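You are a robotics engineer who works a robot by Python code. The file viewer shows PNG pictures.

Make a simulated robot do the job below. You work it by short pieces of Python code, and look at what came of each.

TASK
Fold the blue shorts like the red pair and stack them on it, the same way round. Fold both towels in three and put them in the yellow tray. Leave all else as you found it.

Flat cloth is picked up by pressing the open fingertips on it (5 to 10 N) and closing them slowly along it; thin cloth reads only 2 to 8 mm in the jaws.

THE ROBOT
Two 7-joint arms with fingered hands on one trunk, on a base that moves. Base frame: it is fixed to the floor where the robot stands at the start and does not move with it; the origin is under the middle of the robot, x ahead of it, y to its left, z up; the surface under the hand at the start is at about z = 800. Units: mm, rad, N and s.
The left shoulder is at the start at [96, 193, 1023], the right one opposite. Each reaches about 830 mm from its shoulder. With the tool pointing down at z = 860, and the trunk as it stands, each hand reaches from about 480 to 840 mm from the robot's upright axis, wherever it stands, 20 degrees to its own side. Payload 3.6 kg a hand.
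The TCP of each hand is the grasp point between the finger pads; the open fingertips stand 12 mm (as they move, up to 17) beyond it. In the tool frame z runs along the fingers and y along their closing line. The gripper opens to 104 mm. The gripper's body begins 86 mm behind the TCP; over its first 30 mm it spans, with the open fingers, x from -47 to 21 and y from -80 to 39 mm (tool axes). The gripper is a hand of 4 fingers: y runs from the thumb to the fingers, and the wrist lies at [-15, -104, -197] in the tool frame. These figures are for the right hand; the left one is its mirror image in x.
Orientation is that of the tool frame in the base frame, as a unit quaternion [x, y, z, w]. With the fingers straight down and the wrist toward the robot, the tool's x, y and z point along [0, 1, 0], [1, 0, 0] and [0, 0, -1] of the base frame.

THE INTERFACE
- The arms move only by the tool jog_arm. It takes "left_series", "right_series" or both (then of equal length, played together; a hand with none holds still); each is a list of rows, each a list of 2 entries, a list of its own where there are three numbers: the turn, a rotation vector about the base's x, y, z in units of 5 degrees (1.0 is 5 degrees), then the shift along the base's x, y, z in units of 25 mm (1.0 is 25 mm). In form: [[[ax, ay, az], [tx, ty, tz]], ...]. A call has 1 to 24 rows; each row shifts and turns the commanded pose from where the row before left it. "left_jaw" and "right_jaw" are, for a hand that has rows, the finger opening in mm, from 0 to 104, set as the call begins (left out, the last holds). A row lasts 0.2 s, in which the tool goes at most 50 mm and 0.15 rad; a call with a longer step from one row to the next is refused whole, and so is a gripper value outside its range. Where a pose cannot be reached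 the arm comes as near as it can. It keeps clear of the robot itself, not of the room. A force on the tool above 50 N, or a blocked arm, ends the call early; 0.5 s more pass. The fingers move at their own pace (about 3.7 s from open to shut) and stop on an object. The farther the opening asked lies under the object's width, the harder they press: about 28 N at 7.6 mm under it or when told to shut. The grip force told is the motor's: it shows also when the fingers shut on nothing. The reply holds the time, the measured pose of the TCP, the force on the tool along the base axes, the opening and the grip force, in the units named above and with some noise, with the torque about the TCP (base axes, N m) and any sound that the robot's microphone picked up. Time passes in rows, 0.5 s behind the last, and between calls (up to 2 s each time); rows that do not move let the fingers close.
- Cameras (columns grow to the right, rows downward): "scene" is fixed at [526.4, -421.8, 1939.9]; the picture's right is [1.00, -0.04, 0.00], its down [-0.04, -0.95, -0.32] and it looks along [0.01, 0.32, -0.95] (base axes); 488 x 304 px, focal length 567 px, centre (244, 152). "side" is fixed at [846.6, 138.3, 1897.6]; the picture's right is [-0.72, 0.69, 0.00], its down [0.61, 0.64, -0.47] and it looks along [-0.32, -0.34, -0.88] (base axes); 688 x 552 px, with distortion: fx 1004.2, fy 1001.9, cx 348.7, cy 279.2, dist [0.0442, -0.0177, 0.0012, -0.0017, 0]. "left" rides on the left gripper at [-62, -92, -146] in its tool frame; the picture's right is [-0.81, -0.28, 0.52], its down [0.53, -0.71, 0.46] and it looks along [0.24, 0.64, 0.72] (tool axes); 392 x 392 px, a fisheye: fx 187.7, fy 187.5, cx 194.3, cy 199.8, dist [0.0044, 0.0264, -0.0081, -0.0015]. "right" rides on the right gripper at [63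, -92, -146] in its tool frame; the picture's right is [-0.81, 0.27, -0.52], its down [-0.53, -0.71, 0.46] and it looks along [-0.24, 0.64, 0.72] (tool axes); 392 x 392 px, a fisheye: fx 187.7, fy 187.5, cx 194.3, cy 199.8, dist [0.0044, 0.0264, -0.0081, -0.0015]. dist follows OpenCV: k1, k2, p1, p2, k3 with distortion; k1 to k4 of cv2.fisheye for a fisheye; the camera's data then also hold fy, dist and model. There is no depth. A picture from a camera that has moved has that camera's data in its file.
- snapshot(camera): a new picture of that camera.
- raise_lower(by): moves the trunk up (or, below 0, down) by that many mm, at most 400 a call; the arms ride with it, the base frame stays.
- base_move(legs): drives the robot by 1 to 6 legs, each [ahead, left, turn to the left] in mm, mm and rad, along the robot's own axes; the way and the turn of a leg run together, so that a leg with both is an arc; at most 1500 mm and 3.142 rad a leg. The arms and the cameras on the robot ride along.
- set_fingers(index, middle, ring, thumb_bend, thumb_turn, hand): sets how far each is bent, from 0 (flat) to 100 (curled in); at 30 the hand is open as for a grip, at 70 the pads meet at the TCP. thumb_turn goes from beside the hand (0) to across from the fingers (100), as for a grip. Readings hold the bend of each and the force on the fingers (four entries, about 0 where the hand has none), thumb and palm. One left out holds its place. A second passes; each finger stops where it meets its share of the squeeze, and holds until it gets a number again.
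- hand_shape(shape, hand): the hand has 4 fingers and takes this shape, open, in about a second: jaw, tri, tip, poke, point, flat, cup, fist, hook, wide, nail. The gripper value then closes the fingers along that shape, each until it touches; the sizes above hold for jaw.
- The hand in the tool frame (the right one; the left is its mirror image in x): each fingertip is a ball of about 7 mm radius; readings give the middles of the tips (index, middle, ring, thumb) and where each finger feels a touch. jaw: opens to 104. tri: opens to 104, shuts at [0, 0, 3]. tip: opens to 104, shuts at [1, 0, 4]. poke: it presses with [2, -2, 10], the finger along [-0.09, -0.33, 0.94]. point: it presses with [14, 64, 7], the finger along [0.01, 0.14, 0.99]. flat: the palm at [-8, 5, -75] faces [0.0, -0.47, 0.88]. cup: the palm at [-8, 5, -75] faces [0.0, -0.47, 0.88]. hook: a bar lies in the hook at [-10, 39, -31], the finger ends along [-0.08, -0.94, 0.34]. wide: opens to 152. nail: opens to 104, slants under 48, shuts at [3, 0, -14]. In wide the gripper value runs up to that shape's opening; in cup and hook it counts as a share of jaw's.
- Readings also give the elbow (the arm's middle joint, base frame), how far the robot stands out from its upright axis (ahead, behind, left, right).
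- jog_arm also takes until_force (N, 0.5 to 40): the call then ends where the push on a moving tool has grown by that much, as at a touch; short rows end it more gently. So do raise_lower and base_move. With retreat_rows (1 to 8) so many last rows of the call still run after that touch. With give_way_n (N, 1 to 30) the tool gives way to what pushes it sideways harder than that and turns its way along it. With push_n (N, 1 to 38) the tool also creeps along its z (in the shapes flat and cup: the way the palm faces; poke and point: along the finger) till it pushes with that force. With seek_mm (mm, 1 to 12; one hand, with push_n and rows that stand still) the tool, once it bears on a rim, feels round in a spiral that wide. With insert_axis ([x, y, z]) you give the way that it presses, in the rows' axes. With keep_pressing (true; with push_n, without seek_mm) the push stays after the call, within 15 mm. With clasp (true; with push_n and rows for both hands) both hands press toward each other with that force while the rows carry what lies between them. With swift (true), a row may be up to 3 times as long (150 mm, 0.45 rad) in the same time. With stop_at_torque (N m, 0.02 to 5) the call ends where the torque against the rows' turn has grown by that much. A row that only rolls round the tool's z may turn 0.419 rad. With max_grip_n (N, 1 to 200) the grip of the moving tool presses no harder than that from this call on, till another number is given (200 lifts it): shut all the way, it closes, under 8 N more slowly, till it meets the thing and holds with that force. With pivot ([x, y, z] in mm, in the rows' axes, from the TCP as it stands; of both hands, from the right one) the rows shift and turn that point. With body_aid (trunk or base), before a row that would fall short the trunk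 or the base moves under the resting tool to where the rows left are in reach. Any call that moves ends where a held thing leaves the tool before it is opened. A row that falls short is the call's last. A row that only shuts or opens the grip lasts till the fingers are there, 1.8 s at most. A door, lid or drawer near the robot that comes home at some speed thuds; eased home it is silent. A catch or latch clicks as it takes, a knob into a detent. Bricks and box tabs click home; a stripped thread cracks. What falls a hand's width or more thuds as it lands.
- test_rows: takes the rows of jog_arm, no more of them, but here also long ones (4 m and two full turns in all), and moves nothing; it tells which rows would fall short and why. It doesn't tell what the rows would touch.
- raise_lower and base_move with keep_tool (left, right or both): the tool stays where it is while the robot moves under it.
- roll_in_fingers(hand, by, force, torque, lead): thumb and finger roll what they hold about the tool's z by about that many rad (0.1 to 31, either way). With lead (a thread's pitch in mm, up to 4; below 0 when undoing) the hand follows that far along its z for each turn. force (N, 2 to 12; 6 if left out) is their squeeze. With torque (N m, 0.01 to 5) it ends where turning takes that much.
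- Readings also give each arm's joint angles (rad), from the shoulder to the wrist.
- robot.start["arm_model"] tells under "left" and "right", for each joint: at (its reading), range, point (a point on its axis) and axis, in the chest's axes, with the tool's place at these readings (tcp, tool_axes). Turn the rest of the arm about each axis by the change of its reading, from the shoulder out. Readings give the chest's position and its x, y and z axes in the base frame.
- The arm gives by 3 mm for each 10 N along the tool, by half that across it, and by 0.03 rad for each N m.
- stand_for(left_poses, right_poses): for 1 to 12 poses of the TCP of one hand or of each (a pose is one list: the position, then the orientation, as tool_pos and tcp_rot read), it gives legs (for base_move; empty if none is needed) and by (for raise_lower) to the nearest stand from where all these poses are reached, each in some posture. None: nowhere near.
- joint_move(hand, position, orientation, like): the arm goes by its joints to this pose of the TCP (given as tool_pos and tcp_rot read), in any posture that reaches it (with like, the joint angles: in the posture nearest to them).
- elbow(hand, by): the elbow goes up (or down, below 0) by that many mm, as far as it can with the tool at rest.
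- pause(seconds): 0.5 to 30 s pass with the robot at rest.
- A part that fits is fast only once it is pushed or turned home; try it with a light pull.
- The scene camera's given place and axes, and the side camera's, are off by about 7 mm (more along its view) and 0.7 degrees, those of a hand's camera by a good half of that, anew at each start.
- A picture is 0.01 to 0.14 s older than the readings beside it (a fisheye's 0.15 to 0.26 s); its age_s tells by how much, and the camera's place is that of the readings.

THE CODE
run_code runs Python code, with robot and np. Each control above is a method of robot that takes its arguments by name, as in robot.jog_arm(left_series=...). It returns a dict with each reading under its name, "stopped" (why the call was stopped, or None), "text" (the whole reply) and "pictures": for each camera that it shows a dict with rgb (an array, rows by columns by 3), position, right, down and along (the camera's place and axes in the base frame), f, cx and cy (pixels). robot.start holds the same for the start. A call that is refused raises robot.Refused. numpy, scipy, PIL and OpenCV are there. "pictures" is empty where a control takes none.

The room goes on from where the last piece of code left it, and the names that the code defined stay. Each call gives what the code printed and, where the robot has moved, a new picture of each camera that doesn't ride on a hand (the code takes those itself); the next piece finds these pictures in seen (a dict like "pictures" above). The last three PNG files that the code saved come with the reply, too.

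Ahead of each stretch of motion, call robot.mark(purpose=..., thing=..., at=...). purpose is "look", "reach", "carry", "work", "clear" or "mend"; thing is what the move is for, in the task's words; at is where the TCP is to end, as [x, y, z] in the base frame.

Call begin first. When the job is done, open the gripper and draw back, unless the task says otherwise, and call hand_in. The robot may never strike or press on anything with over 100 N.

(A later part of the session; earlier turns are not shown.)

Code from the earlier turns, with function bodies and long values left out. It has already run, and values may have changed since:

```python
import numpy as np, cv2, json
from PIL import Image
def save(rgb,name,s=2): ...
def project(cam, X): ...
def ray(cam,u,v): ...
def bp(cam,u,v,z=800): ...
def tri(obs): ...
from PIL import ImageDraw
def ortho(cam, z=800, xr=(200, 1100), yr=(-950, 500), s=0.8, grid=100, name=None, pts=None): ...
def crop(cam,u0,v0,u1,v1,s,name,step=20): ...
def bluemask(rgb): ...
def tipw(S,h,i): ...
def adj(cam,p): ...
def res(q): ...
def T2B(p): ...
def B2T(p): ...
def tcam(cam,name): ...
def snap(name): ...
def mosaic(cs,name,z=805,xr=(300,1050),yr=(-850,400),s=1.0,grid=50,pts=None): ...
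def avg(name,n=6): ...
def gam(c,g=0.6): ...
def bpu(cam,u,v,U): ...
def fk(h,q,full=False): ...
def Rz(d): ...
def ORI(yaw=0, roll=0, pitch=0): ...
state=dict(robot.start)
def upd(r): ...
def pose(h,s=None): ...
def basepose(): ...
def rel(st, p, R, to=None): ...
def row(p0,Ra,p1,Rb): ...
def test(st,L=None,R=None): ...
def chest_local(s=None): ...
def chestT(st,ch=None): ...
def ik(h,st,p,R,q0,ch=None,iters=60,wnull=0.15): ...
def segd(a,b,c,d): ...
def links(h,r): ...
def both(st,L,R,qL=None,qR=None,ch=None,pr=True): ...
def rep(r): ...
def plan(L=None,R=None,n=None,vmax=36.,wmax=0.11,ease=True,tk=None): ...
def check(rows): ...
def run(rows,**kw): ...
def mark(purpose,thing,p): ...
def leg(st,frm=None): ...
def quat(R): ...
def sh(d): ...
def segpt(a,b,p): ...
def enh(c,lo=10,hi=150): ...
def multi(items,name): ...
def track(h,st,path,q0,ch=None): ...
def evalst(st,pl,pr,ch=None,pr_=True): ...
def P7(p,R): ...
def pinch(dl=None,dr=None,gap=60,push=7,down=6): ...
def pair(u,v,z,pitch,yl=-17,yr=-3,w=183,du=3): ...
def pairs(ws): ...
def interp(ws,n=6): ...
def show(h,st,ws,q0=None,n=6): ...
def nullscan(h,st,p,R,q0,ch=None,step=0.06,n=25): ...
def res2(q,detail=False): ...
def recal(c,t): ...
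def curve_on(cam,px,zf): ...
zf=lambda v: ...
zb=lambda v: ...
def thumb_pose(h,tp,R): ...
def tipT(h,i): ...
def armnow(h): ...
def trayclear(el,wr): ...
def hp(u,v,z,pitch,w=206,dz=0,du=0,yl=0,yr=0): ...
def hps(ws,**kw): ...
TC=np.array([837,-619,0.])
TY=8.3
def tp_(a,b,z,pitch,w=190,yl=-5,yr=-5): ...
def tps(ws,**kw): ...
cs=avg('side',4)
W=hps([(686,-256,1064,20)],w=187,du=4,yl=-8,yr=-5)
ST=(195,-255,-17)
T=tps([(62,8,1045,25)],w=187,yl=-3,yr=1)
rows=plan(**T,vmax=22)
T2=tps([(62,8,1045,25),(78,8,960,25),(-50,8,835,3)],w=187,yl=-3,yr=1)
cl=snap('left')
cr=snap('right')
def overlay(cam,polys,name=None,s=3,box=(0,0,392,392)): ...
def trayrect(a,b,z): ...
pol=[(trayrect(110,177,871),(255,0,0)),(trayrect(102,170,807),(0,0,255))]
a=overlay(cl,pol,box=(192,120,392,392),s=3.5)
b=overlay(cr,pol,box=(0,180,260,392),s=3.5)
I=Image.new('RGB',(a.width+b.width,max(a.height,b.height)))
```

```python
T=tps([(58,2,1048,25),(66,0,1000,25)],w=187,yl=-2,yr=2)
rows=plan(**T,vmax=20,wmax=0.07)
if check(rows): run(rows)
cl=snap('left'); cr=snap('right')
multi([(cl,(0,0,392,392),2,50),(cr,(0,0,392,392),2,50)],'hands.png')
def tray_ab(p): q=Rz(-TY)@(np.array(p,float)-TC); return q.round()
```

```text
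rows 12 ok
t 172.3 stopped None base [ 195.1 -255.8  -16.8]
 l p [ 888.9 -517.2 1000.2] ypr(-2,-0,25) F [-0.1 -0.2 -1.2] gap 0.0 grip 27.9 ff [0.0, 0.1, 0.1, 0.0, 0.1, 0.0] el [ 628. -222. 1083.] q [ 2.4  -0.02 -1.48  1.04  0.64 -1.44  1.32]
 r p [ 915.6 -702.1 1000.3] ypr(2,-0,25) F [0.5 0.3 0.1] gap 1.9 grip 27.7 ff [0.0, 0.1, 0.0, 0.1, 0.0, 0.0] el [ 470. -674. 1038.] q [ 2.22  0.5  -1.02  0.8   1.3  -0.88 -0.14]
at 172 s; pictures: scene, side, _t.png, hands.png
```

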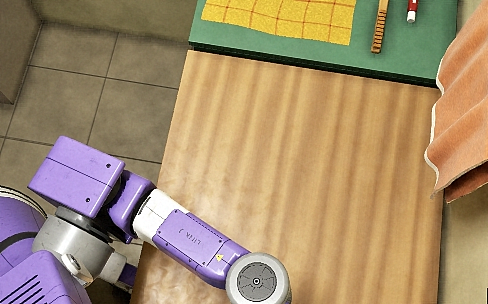

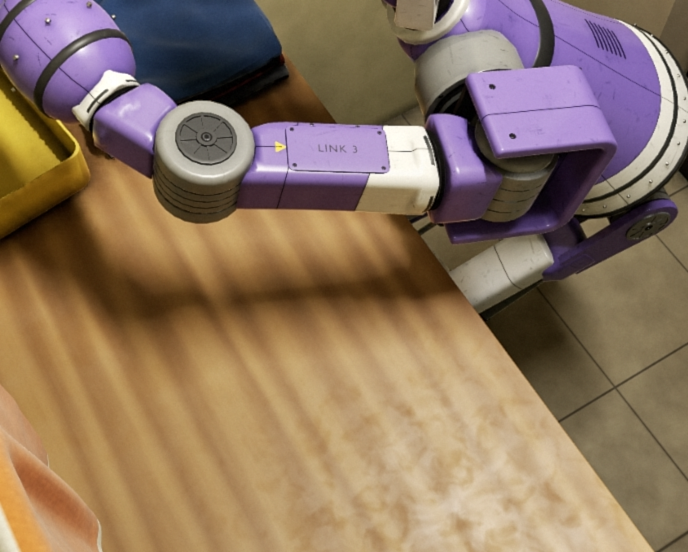

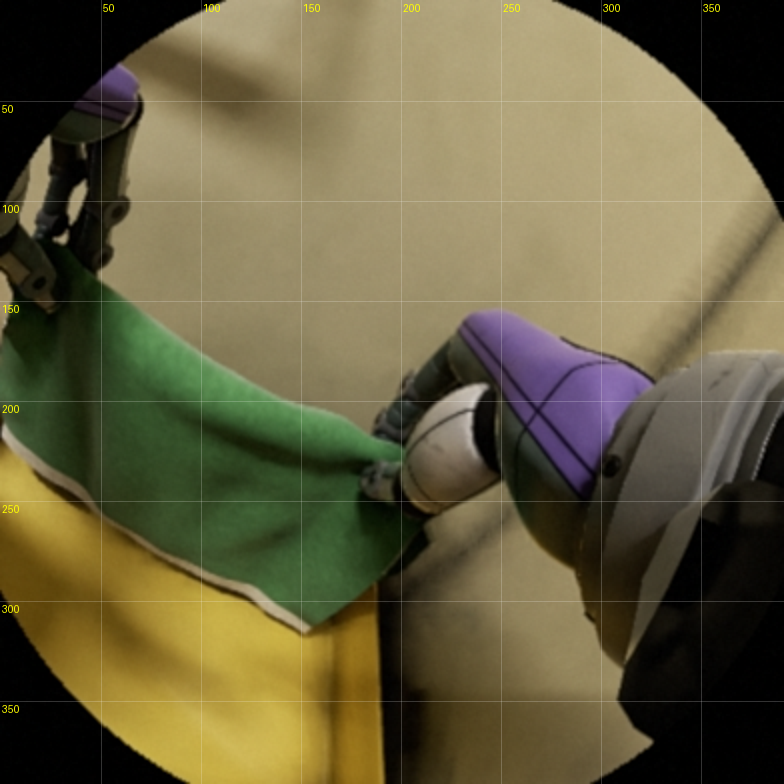

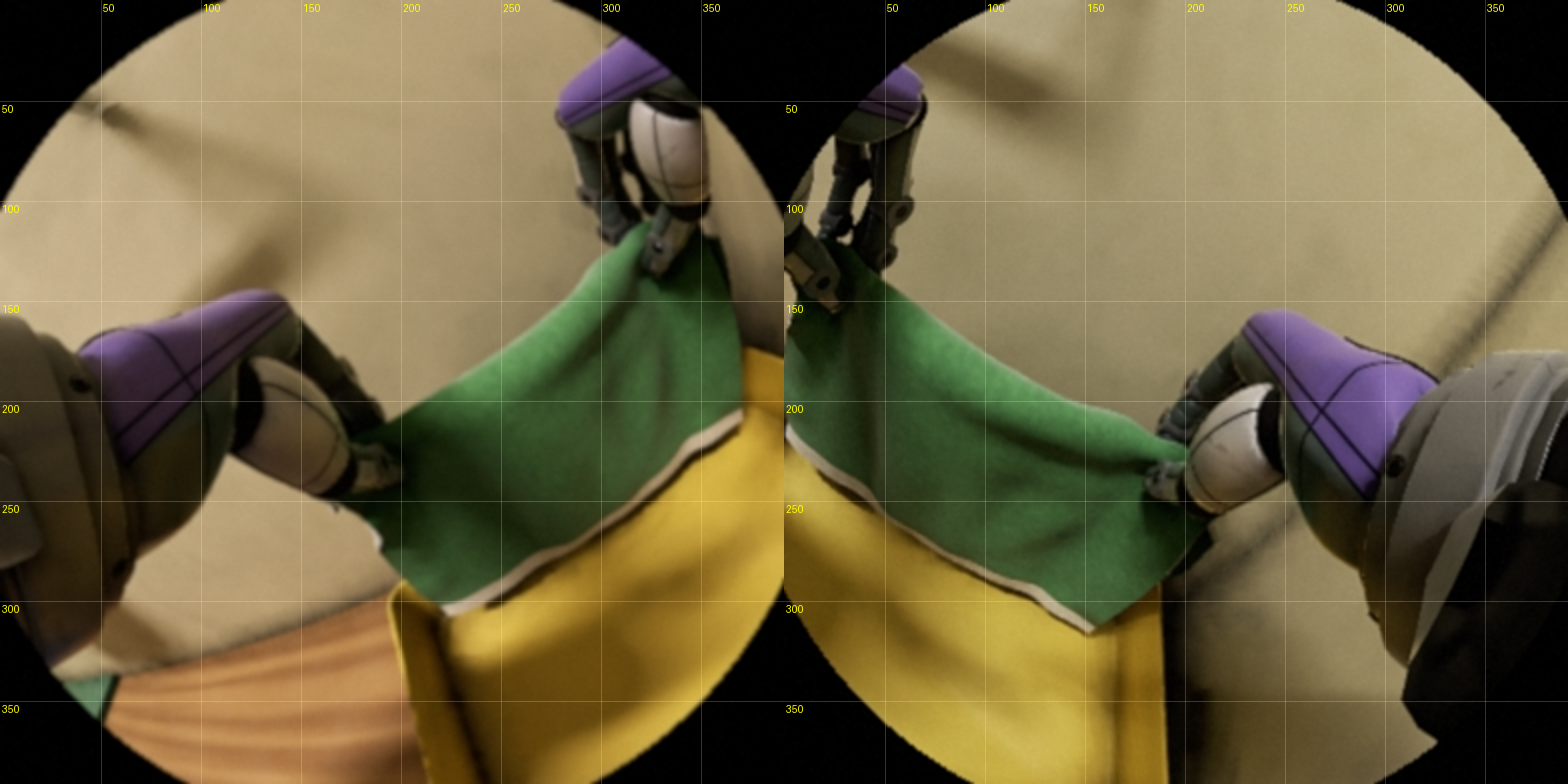

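```python
for o in ([(cl,370,210),(cr,153,316)],[(cl,222,307),(cr,0,217)]):
    X,r=tri(o); print(tray_ab(X),r)
print([tray_ab(bp(cl,u,v,853)).tolist() for u,v in [(222,307),(250,296),(270,281),(300,266),(325,247),(345,227),(370,210)]])
print([tray_ab(bp(cr,u,v,853)).tolist() for u,v in [(0,217),(25,238),(50,257),(75,274),(100,288),(125,297),(153,316)]])
multi([(enh(cl,0,150),(170,130,392,340),3.5,20),(enh(cr,0,150),(0,130,230,340),3.5,20)],'a.png')
```

```text
[  50. -135.  834.] [0.3 0.3]
[ 80. 145. 845.] [1.4 1.4]
[[76.0, 143.0, 853.0], [66.0, 97.0, 853.0], [68.0, 61.0, 853.0], [57.0, 15.0, 853.0], [53.0, -29.0, 853.0], [53.0, -73.0, 853.0], [40.0, -121.0, 853.0]]
[[74.0, 139.0, 853.0], [69.0, 86.0, 853.0], [64.0, 39.0, 853.0], [58.0, -2.0, 853.0], [55.0, -42.0, 853.0], [56.0, -80.0, 853.0], [41.0, -126.0, 853.0]]
at 172 s; pictures: _t.png, a.png
```

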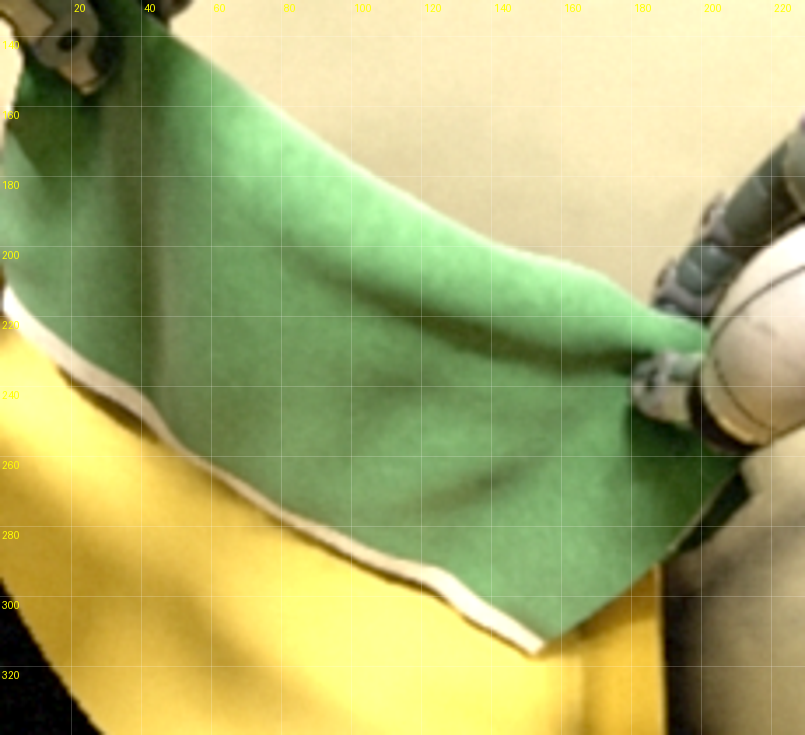

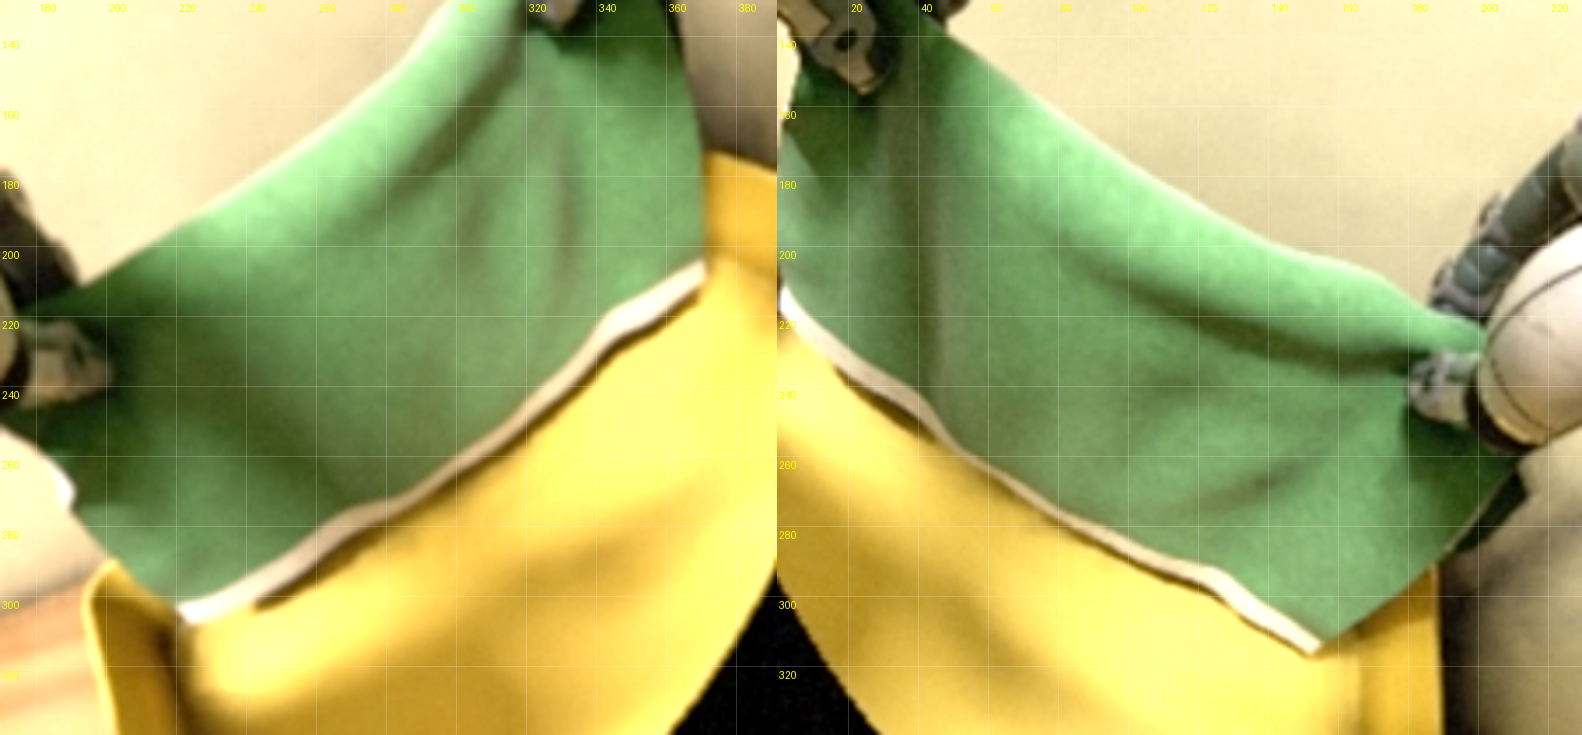

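```python
mark('carry','green towel',tp_(-53,0,840,0,w=187)[1][0])
T=tps([(74,0,984,25),(60,0,962,22),(0,0,897,10),(-53,0,841,0)],w=187,yl=-2,yr=2)
rows=plan(**T,vmax=17,wmax=0.07)
if check(rows): run(rows)
cl=snap('left'); cr=snap('right')
multi([(cl,(0,0,392,392),2,50),(cr,(0,0,392,392),2,50)],'hands.png')
```

```text
rows 16 ok
t 175.9 stopped None base [ 195.1 -255.8  -16.8]
 l p [ 771.3 -534.   841.4] ypr(-2,0,-0) F [ 0.2 -0.7  0. ] gap 0.0 grip 28.4 ff [0.0, 0.0, 0.0, 0.0, 0.0, 0.1] el [ 631. -229. 1023.] q [ 2.2  -0.04 -1.5   1.21  0.89 -1.58  1.48]
 r p [ 798.2 -719.3  840.8] ypr(2,0,0) F [0.  0.8 0. ] gap 2.1 grip 28.1 ff [0.0, 0.0, 0.1, 0.1, 0.1, 0.0] el [ 409. -725.  986.] q [ 2.    0.76 -1.13  1.16  1.3  -1.13  0.02]
at 176 s; pictures: scene, side, _t.png, hands.png
```

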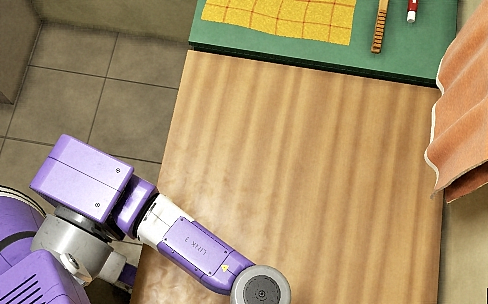

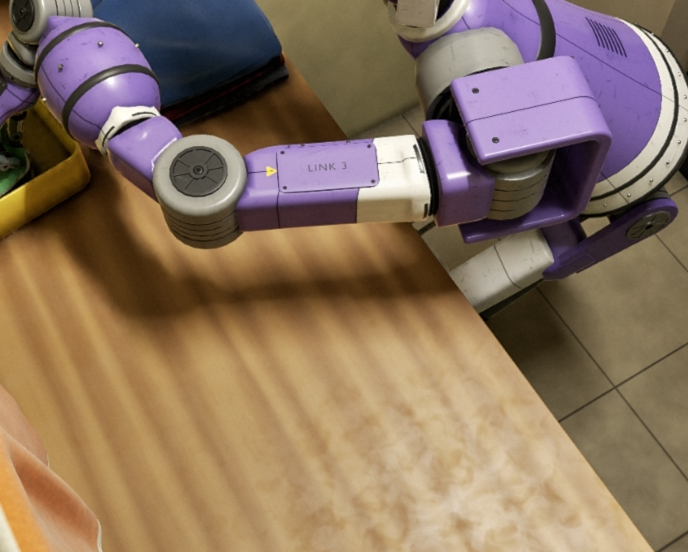

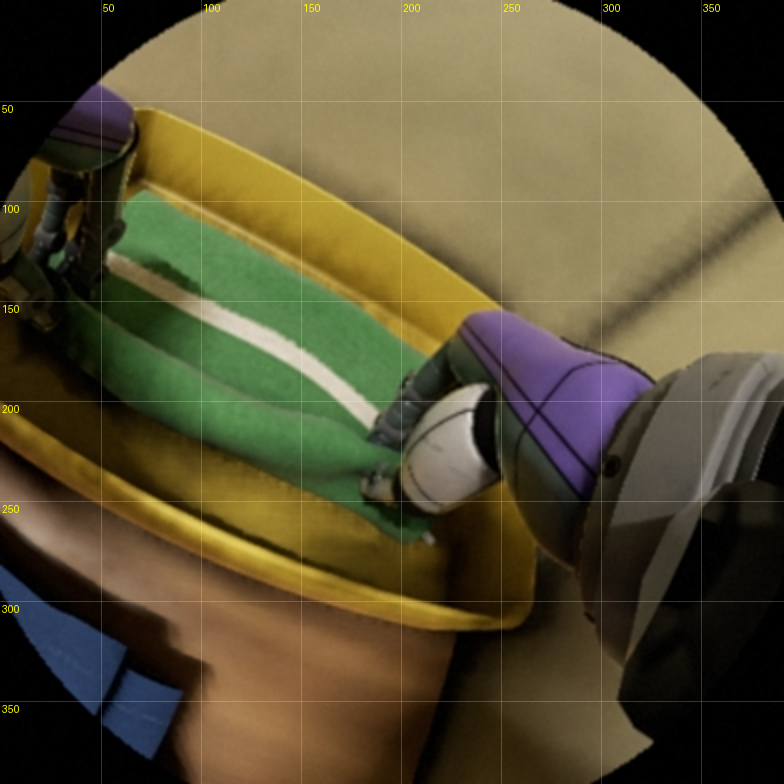

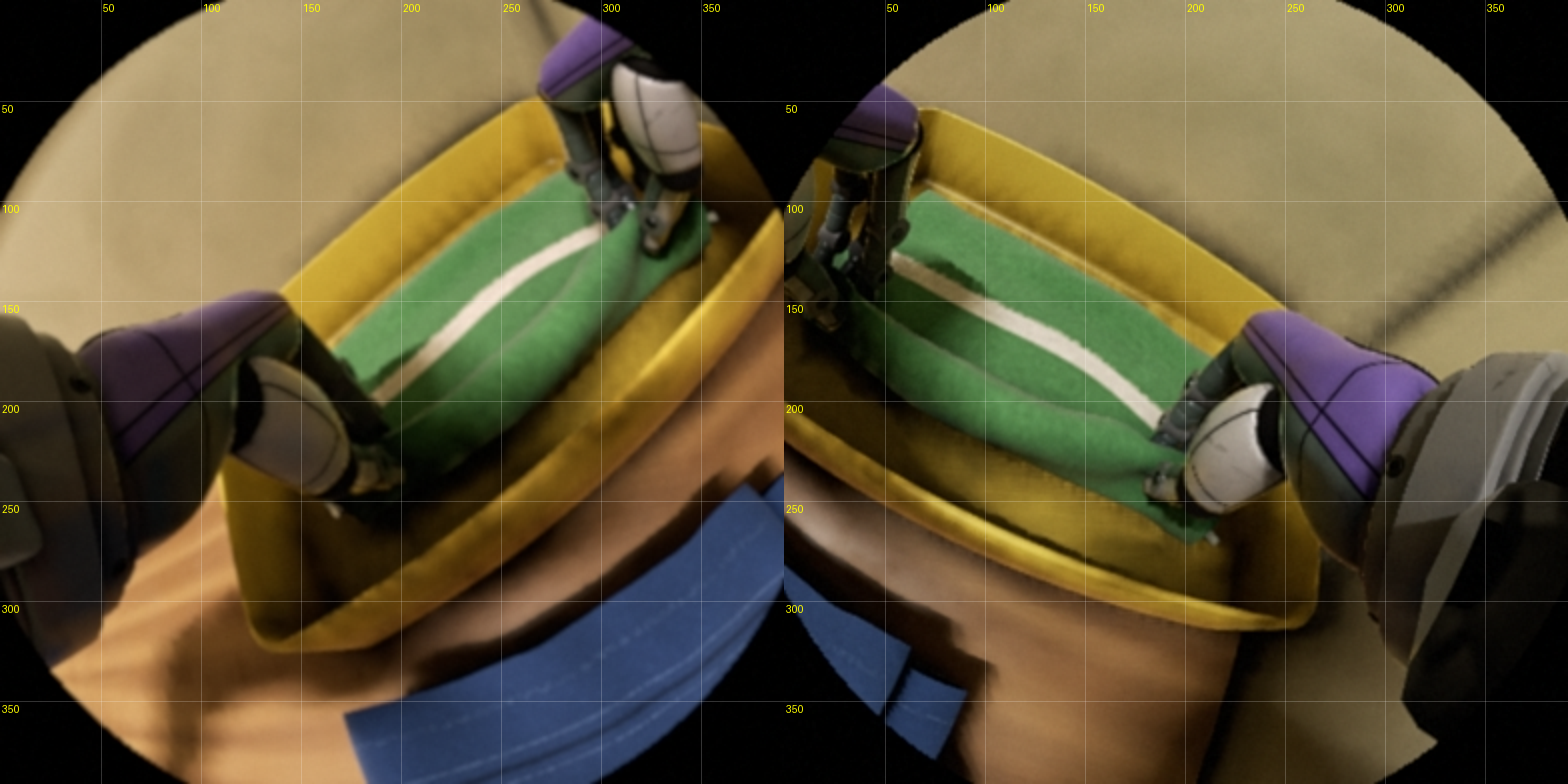

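```python
mark('clear','green towel',tp_(-45,40,985,25,w=187)[1][0])
T=tps([(-54,0,838,0),(-54,0,846,0)],w=187,yl=-2,yr=2)
rows=plan(**T,n=6,ease=False,tk=[0,0.5,1])
run(rows,left_jaw=26,right_jaw=26)
T=tps([(-54,0,895,0),(-55,25,985,14)],w=187,yl=-4,yr=0)
rows=plan(**T,vmax=26)
if check(rows): run(rows)
cl=avg('left',3); cr=avg('right',3)
multi([(gam(cl,.8),(0,0,392,392),2,50),(gam(cr,.8),(0,0,392,392),2,50)],'hands.png')
mosaic([cr,cl],'m.png',z=820,xr=(680,1000),yr=(-830,-410),s=2.4)
```

```text
t 177.4 stopped None base [ 195.1 -255.8  -16.8]
 l p [ 769.9 -534.3  846. ] ypr(-2,0,-0) F [ 0.1 -0.1 -0.4] gap 26.7 grip 0.1 ff [0.0, 0.1, 0.0, 0.0, 0.1, 0.0] el [ 631. -230. 1025.] q [ 2.2  -0.04 -1.49  1.21  0.89 -1.59  1.48]
 r p [ 797.5 -719.3  847.1] ypr(2,0,-0) F [-0.1  0.1 -0.2] gap 28.3 grip 0.1 ff [0.1, 0.1, 0.1, 0.1, 0.1, 0.0] el [ 410. -724.  989.] q [ 2.01  0.75 -1.13  1.16  1.3  -1.15  0.02]
rows 7 ok
t 179.3 stopped None base [ 195.1 -255.8  -16.8]
 l p [ 765.1 -509.3  984.8] ypr(-4,-0,14) F [-0.4  0.3 -1.1] gap 26.7 grip 0.0 ff [0.0, 0.0, 0.0, 0.0, 0.0, 0.0] el [ 631. -197. 1109.] q [ 2.48  0.06 -1.49  1.46  0.93 -1.7   1.53]
 r p [ 792.3 -694.9  984.2] ypr(-0,-0,14) F [ 0.5 -0.4  0.1] gap 28.3 grip 0.0 ff [0.1, 0.1, 0.0, 0.0, 0.1, 0.0] el [ 384. -743. 1026.] q [ 2.15  0.86 -1.05  1.43  1.25 -1.17  0.23]
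at 179 s; pictures: scene, side, _t.png, hands.png, m.png
```

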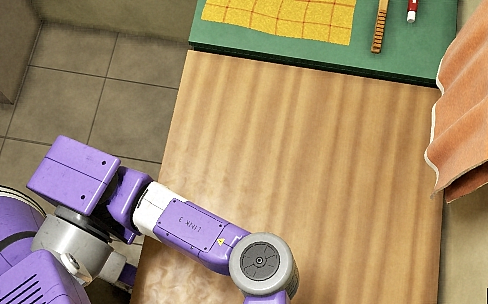

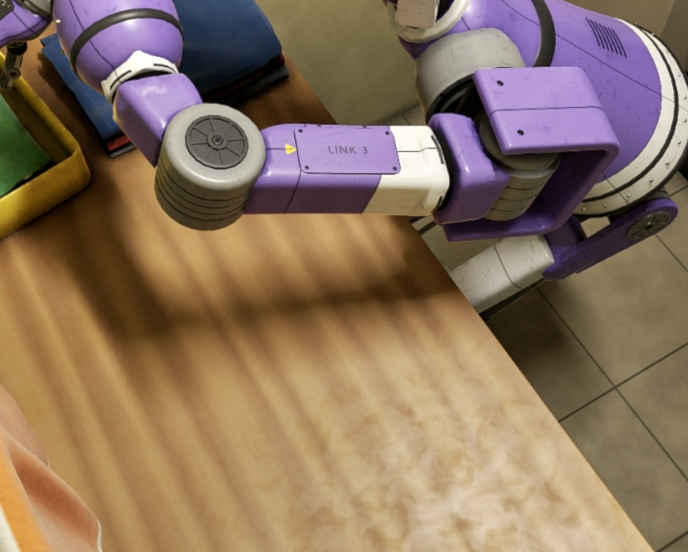

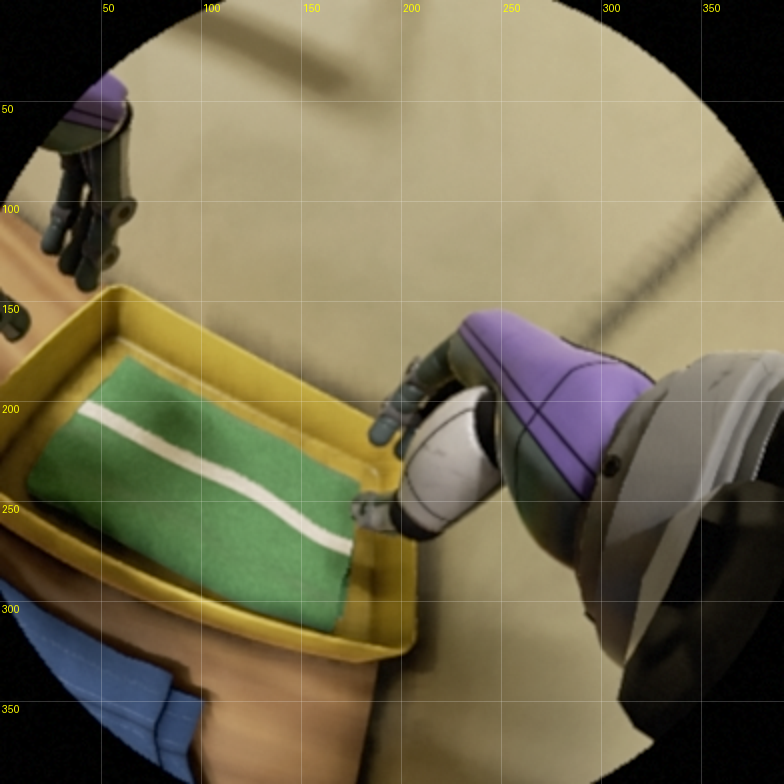

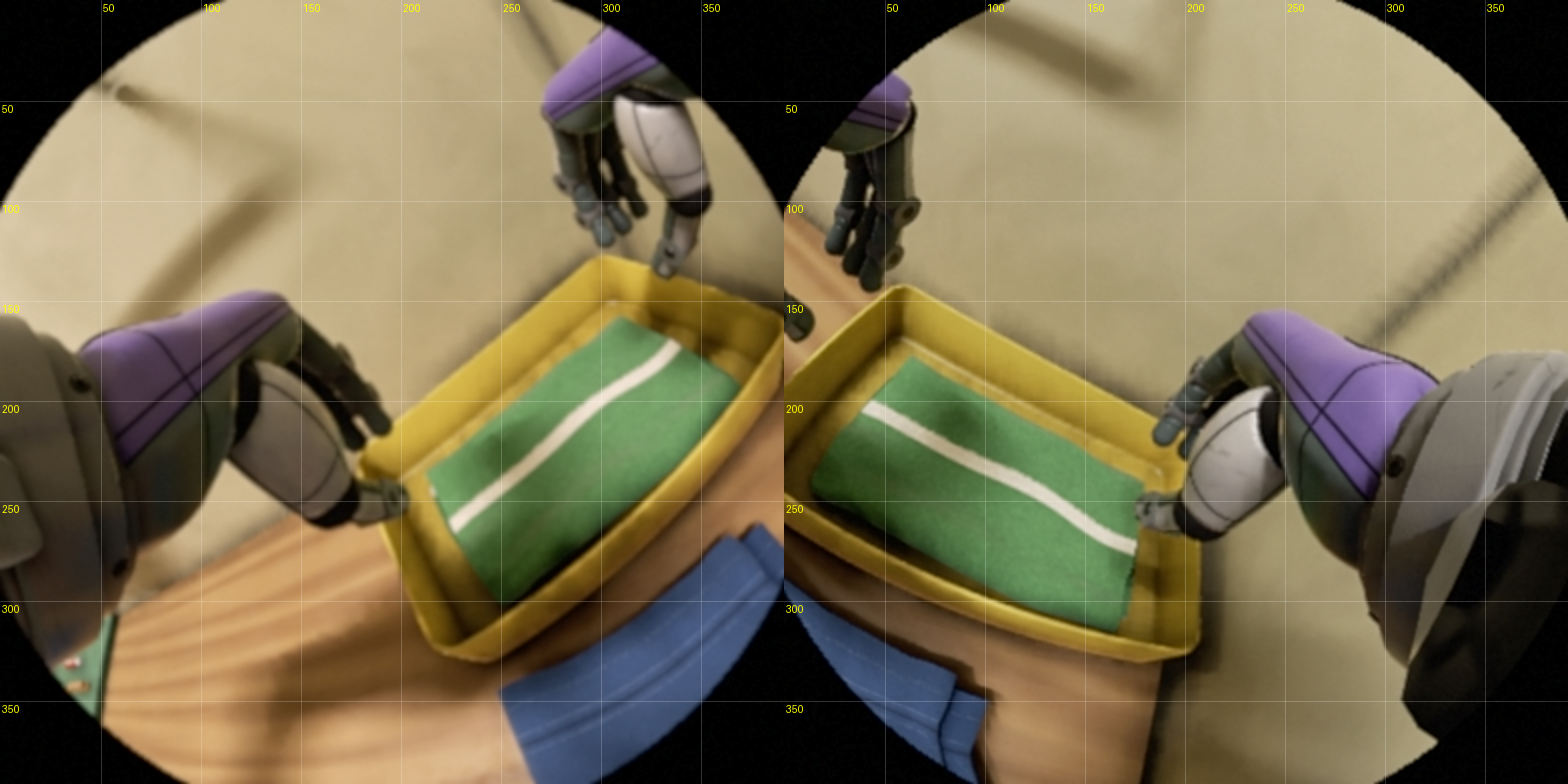

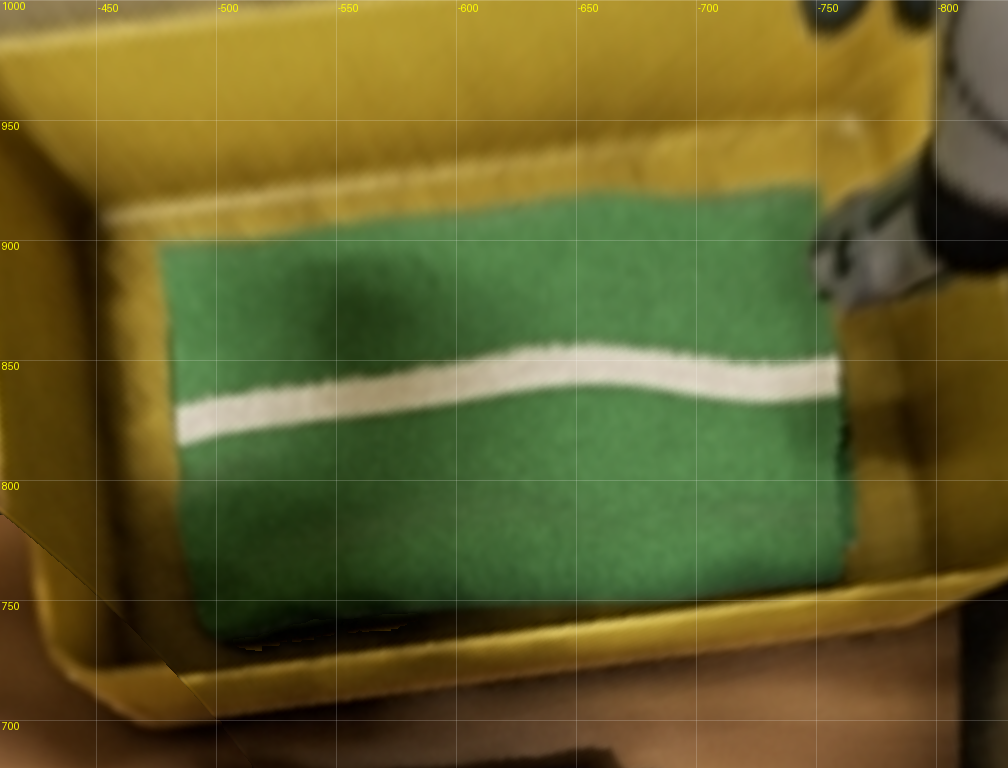

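```python
mark('reach','orange towel',(800,-8,1050))
rep(robot.base_move(legs=[leg((150,96,0))]))
st=tuple(basepose())
cl=avg('left',3); cr=avg('right',3); cc=avg('scene',4); cs=avg('side',4)
multi([(cl,(0,0,392,392),2,50),(cr,(0,0,392,392),2,50)],'hands.png')
```

```text
t 182.9 stopped None base [153.1  95.4   0.2]
 l p [770.   21.6 984.5] ypr(13,-0,14) F [-0.3  0.5 -0.5] gap 26.7 grip 0.2 ff [0.0, 0.1, 0.0, 0.1, 0.0, 0.1] el [ 551.  281. 1109.] q [ 2.48  0.06 -1.5   1.46  0.93 -1.7   1.53]
 r p [ 850.3 -147.5  984.2] ypr(17,-0,14) F [ 0.2 -0.2  0.1] gap 28.3 grip 0.0 ff [0.0, 0.0, 0.0, 0.1, 0.0, 0.1] el [ 475. -312. 1026.] q [ 2.15  0.85 -1.05  1.43  1.25 -1.17  0.23]
at 183 s; pictures: scene, side, _t.png, hands.png
```

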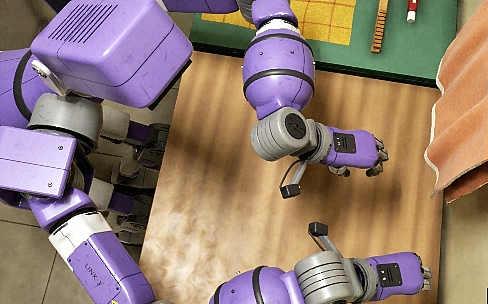

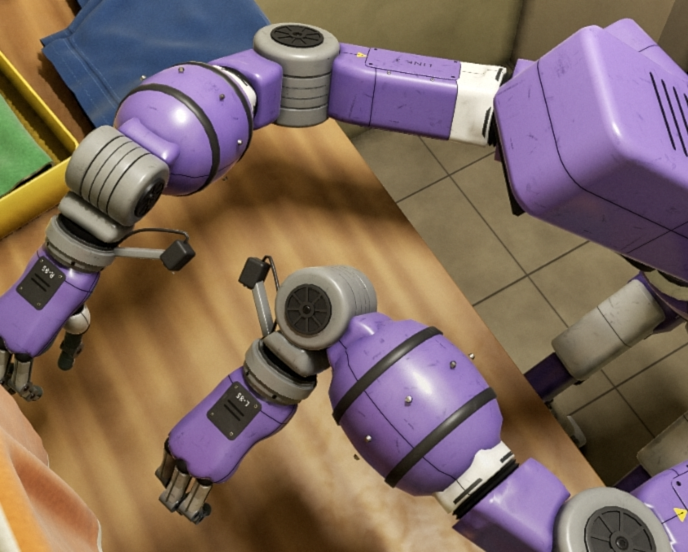

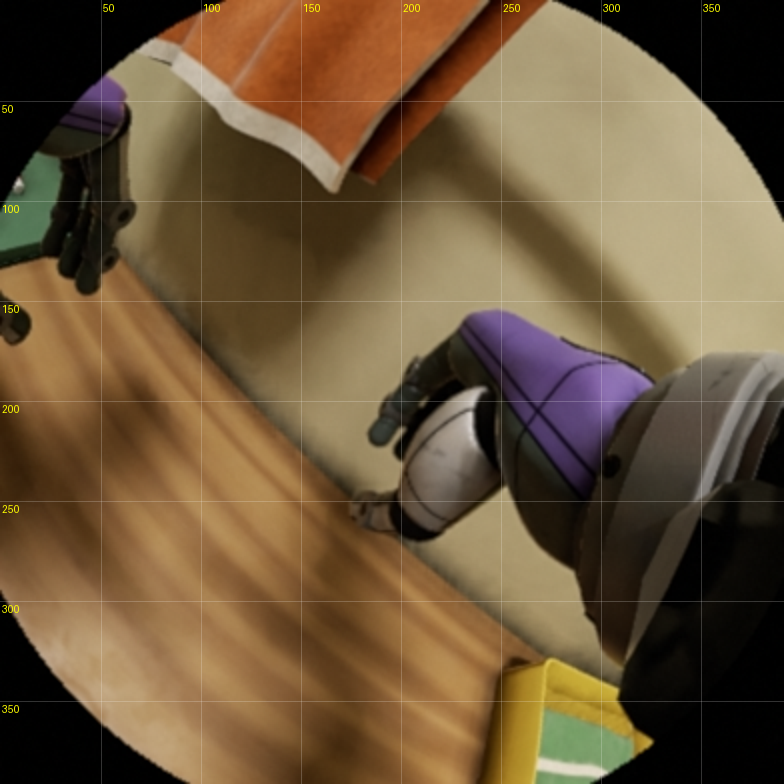

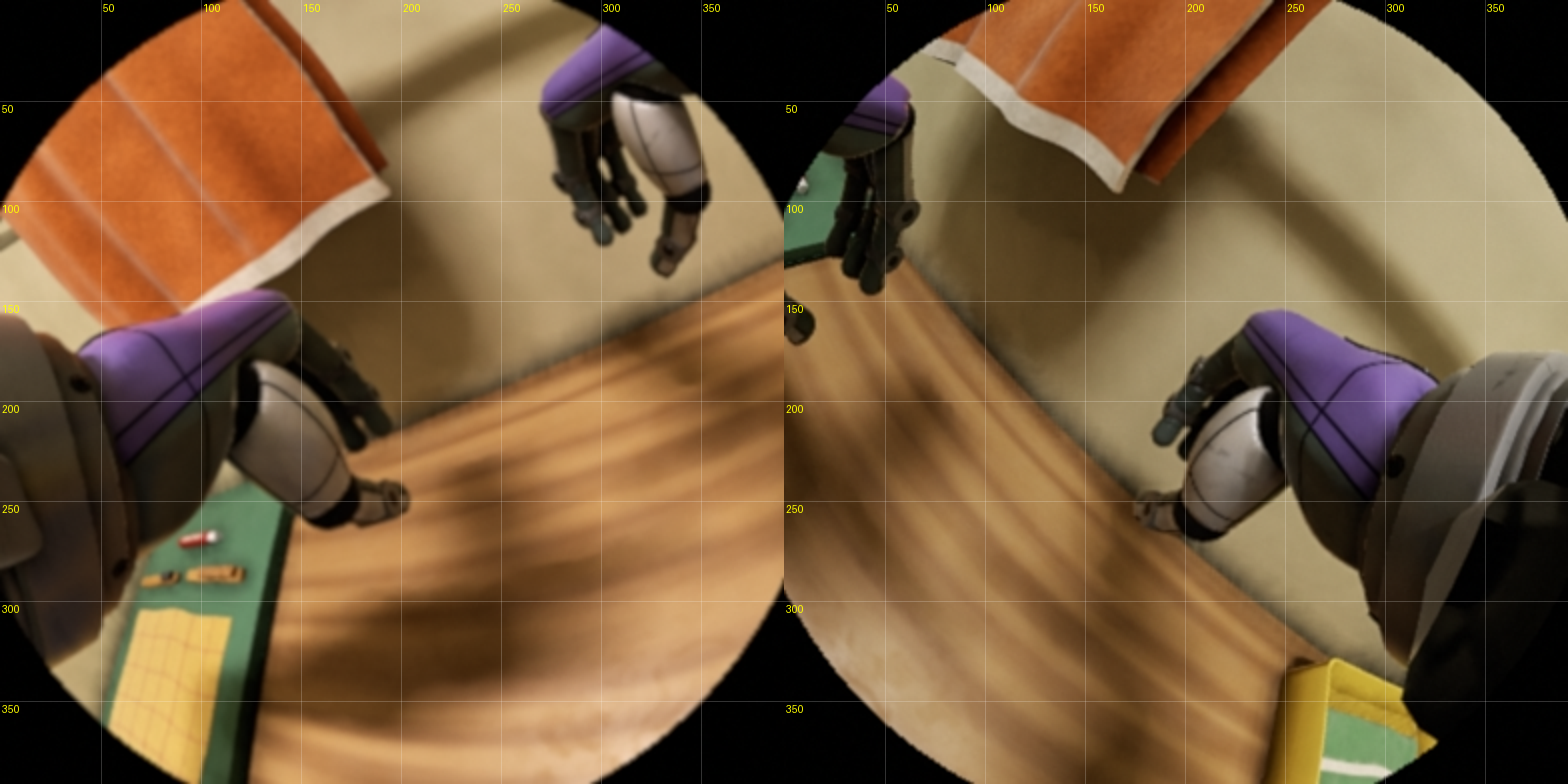

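```python
st=tuple(basepose())
W=dict(L=[((775,130,1050),ORI(5,0,55)),((790,197,1075),ORI(0,0,95)),((815,197,1075),ORI(0,0,116))],
       R=[((815,-75,1050),ORI(6,0,55)),((795,-9,1075),ORI(0,0,95)),((815,-9,1075),ORI(0,0,116))])
for h,k in (('left','L'),('right','R')): show(h,st,[pose(h)]+W[k])
rows=plan(**W,vmax=30,wmax=0.115); check(rows)
crop(cc,400,0,488,230,4.5,'a.png',10)
```

```text
l [ 775.  130. 1050.] err 0 [ 2.32  0.5  -1.5   2.1   0.1  -1.69  1.51] m 0.31 j6 el [ 535.  414. 1058.] wr [ 553.  126. 1078.]
  l [ 790.  197. 1075.] err 0 [ 1.72  0.7  -1.22  2.02 -1.05 -1.2   1.68] m 0.49 j4 el [480. 471. 914.] wr [603. 212. 954.]
  l [ 815.  197. 1075.] err 0 [ 1.63  0.53 -1.15  1.6  -1.66 -1.2   2.12] m 0.80 j6 el [490. 427. 880.] wr [683. 212. 895.]
   worst err 0, min|q6| 1.14
  r [ 815.  -75. 1050.] err 0 [ 1.81  0.93 -0.9   2.1   0.2  -1.01  1.1 ] m 0.42 j4 el [ 445. -332.  963.] wr [ 596. -113. 1078.]
  r [ 795.   -9. 1075.] err 0 [ 1.44  0.59 -0.85  2.01 -1.13 -0.94  1.55] m 0.50 j4 el [ 459. -249.  849.] wr [608. -24. 954.]
  r [ 815.   -9. 1075.] err 0 [ 1.53  0.52 -1.    1.61 -1.75 -1.11  2.14] m 0.86 j7 el [ 480. -227.  859.] wr [683. -24. 895.]
   worst err 0, min|q6| 0.91
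rows 20 ok
at 183 s; pictures: scene, side, a.png
```

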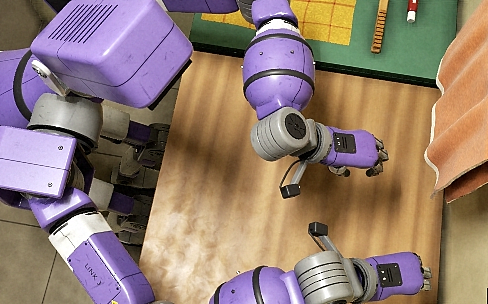

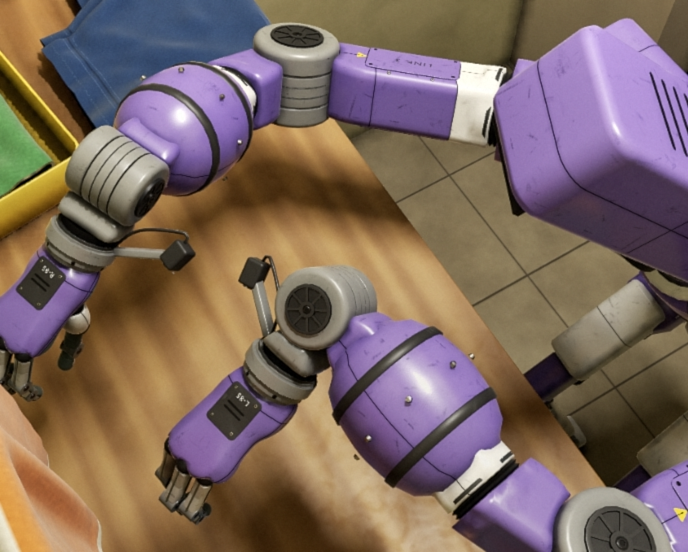

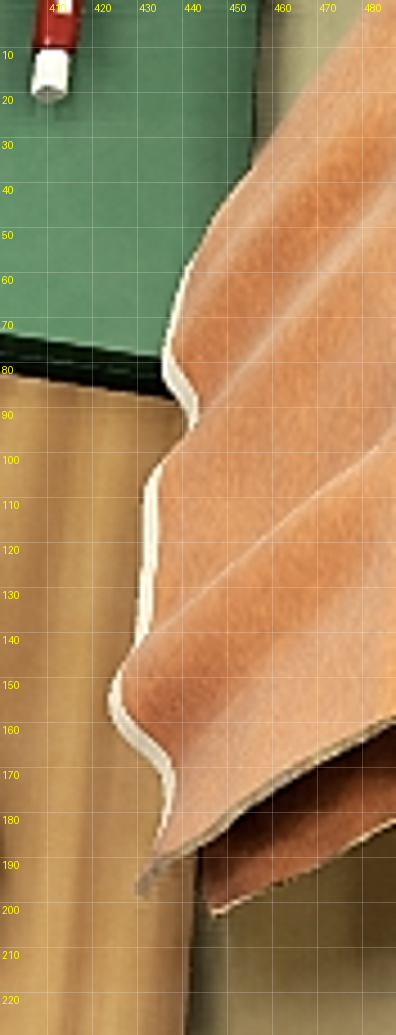

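```python
def jsim(h,st,q0,q1,n=8):
    pc,Rc=chestT(st,None); out=[]
    for t in np.linspace(0,1,n+1):
        q=np.array(q0)*(1-t)+np.array(q1)*t; x,r,pts,_=fk(h,q,True); Wp=pts@Rc.T+pc
        out.append((Rc@x+pc,Wp[3],Wp[5],Rc@r))
        print('  ',h[0],'tcp',(Rc@x+pc).round(),'el',Wp[3].round(),'wr',Wp[5].round(),'z',(Rc@r)[:,2].round(2))
    return out
tl=((812,197,1068),ORI(0,0,116)); tr=((812,-9,1068),ORI(0,0,116))
ql=ik('left',st,*tl,[2.35,0.45,-2.05,1.5,-1.1,-1.65,2.3],wnull=0.0); qr=ik('right',st,*tr,[2.35,0.45,-2.05,1.5,-1.1,-1.65,2.3],wnull=0.0)
for r in (ql,qr): print(r['q'].round(2),r['err'].round(1),r['marg'].round(2),r['el'].round(),r['wr'].round())
a=jsim('left',st,state['left_joint angles'],ql['q']); b=jsim('right',st,state['right_joint angles'],qr['q'])
```

```text
[ 2.25  0.51 -2.08  1.6  -1.12 -1.8   2.22] 0.0 [0.72 0.91 0.49 0.91 1.74 0.21 0.78] [ 533.  421. 1022.] [680. 212. 888.]
[ 2.26  0.54 -2.09  1.61 -1.13 -1.8   2.23] 0.0 [0.71 0.94 0.48 0.9  1.73 0.21 0.77] [ 532. -232. 1023.] [680. -24. 888.]
   l tcp [770.  21. 984.] el [ 550.  280. 1109.] wr [ 621.    3. 1150.] z [ 0.24  0.05 -0.97]
   l tcp [819.  69. 995.] el [ 553.  298. 1099.] wr [ 640.   23. 1120.] z [ 0.45  0.14 -0.89]
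   l tcp [ 855.  115. 1012.] el [ 554.  316. 1088.] wr [ 657.   45. 1089.] z [ 0.62  0.23 -0.75]
   l tcp [ 876.  153. 1032.] el [ 555.  334. 1077.] wr [ 670.   69. 1056.] z [ 0.77  0.31 -0.56]
   l tcp [ 884.  182. 1052.] el [ 553.  351. 1066.] wr [ 680.   95. 1023.] z [ 0.87  0.35 -0.35]
   l tcp [ 880.  200. 1069.] el [ 550.  369. 1055.] wr [686. 122. 989.] z [ 0.93  0.35 -0.12]
   l tcp [ 866.  207. 1079.] el [ 546.  387. 1044.] wr [689. 151. 955.] z [0.95 0.28 0.1 ]
   l tcp [ 843.  205. 1079.] el [ 540.  404. 1033.] wr [687. 181. 921.] z [0.94 0.17 0.29]
   l tcp [ 812.  197. 1068.] el [ 533.  421. 1022.] wr [680. 212. 888.] z [ 0.9  -0.    0.44]
   r tcp [ 850. -147.  984.] el [ 475. -312. 1026.] wr [ 713. -204. 1151.] z [ 0.23  0.07 -0.97]
   r tcp [ 864. -173.  948.] el [ 485. -302. 1025.] wr [ 723. -169. 1121.] z [ 0.21 -0.15 -0.97]
   r tcp [ 877. -198.  935.] el [ 493. -292. 1024.] wr [ 728. -135. 1089.] z [ 0.24 -0.34 -0.91]
   r tcp [ 890. -212.  944.] el [ 501. -282. 1023.] wr [ 728. -105. 1056.] z [ 0.33 -0.51 -0.8 ]
   r tcp [ 899. -210.  970.] el [ 509. -272. 1023.] wr [ 725.  -79. 1022.] z [ 0.48 -0.62 -0.62]
   r tcp [ 901. -186. 1004.] el [ 515. -261. 1023.] wr [718. -58. 988.] z [ 0.66 -0.65 -0.38]
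   r tcp [ 890. -140. 1038.] el [ 521. -251. 1023.] wr [708. -41. 953.] z [ 0.82 -0.57 -0.09]
   r tcp [ 861.  -77. 1062.] el [ 527. -242. 1023.] wr [695. -30. 920.] z [ 0.92 -0.34  0.2 ]
   r tcp [ 812.   -9. 1068.] el [ 532. -232. 1023.] wr [680. -24. 888.] z [ 0.9  -0.    0.44]
at 183 s; pictures: none, as the robot has not moved
```

```python
W=dict(L=[((790,197,1070),ORI(0,0,58))],R=[((790,-9,1070),ORI(0,0,58))])
rows=plan(**W,vmax=30,wmax=0.115)
if check(rows): run(rows,left_jaw=50,right_jaw=50)
cl=avg('left',3); cr=avg('right',3)
multi([(cl,(0,0,392,392),2,50),(cr,(0,0,392,392),2,50)],'hands.png')
st=tuple(basepose())
a=jsim('left',st,state['left_joint angles'],ql['q'],6); b=jsim('right',st,state['right_joint angles'],qr['q'],6)
```

```text
rows 9 ok
t 185.2 stopped None base [153.1  95.6   0.2]
 l p [ 789.9  197.4 1069.4] ypr(-0,-0,58) F [-0.3  1.4 -1.6] gap 49.1 grip 0.0 ff [0.1, 0.0, 0.1, 0.0, 0.0, 0.0] el [ 482.  490. 1091.] q [ 2.5   0.78 -1.69  2.17  0.11 -1.37  1.64]
 r p [ 789.4   -8.4 1069.7] ypr(-0,0,58) F [ 1.5 -1.5  0.9] gap 50.2 grip 0.2 ff [0.0, 0.0, 0.0, 0.0, 0.1, 0.0] el [ 495. -283.  981.] q [ 1.98  0.74 -1.08  2.18  0.02 -1.4   1.22]
   l tcp [ 790.  198. 1070.] el [ 482.  490. 1091.] wr [ 567.  213. 1084.] z [ 0.85 -0.   -0.52]
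   l tcp [ 817.  216. 1073.] el [ 493.  479. 1081.] wr [ 594.  209. 1056.] z [ 0.91  0.08 -0.4 ]
   l tcp [ 835.  229. 1076.] el [ 503.  468. 1071.] wr [ 618.  206. 1026.] z [ 0.96  0.14 -0.26]
   l tcp [ 842.  234. 1079.] el [ 512.  457. 1060.] wr [638. 205. 992.] z [ 0.98  0.18 -0.09]
   l tcp [ 841.  231. 1081.] el [ 520.  445. 1048.] wr [656. 206. 958.] z [0.98 0.17 0.09]
   l tcp [ 831.  218. 1078.] el [ 527.  434. 1036.] wr [670. 209. 923.] z [0.96 0.11 0.27]
   l tcp [ 812.  197. 1069.] el [ 533.  422. 1023.] wr [680. 212. 889.] z [0.9  0.   0.44]
   r tcp [ 789.   -9. 1070.] el [ 495. -284.  981.] wr [ 567.  -23. 1086.] z [ 0.85  0.   -0.53]
   r tcp [ 814.  -21. 1058.] el [ 504. -274.  987.] wr [ 591.   -7. 1055.] z [ 0.88 -0.1  -0.46]
   r tcp [ 831.  -32. 1052.] el [ 511. -264.  993.] wr [ 613.    5. 1021.] z [ 0.92 -0.18 -0.34]
   r tcp [ 839.  -37. 1054.] el [ 517. -255. 1000.] wr [632.  10. 985.] z [ 0.96 -0.24 -0.18]
   r tcp [ 838.  -36. 1060.] el [ 523. -247. 1007.] wr [649.   7. 950.] z [ 0.97 -0.23  0.03]
   r tcp [ 829.  -26. 1067.] el [ 528. -239. 1015.] wr [665.  -4. 917.] z [ 0.96 -0.16  0.24]
   r tcp [ 812.   -8. 1069.] el [ 531. -231. 1024.] wr [680. -23. 889.] z [0.9  0.   0.44]
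at 185 s; pictures: scene, side, _t.png, hands.png
```

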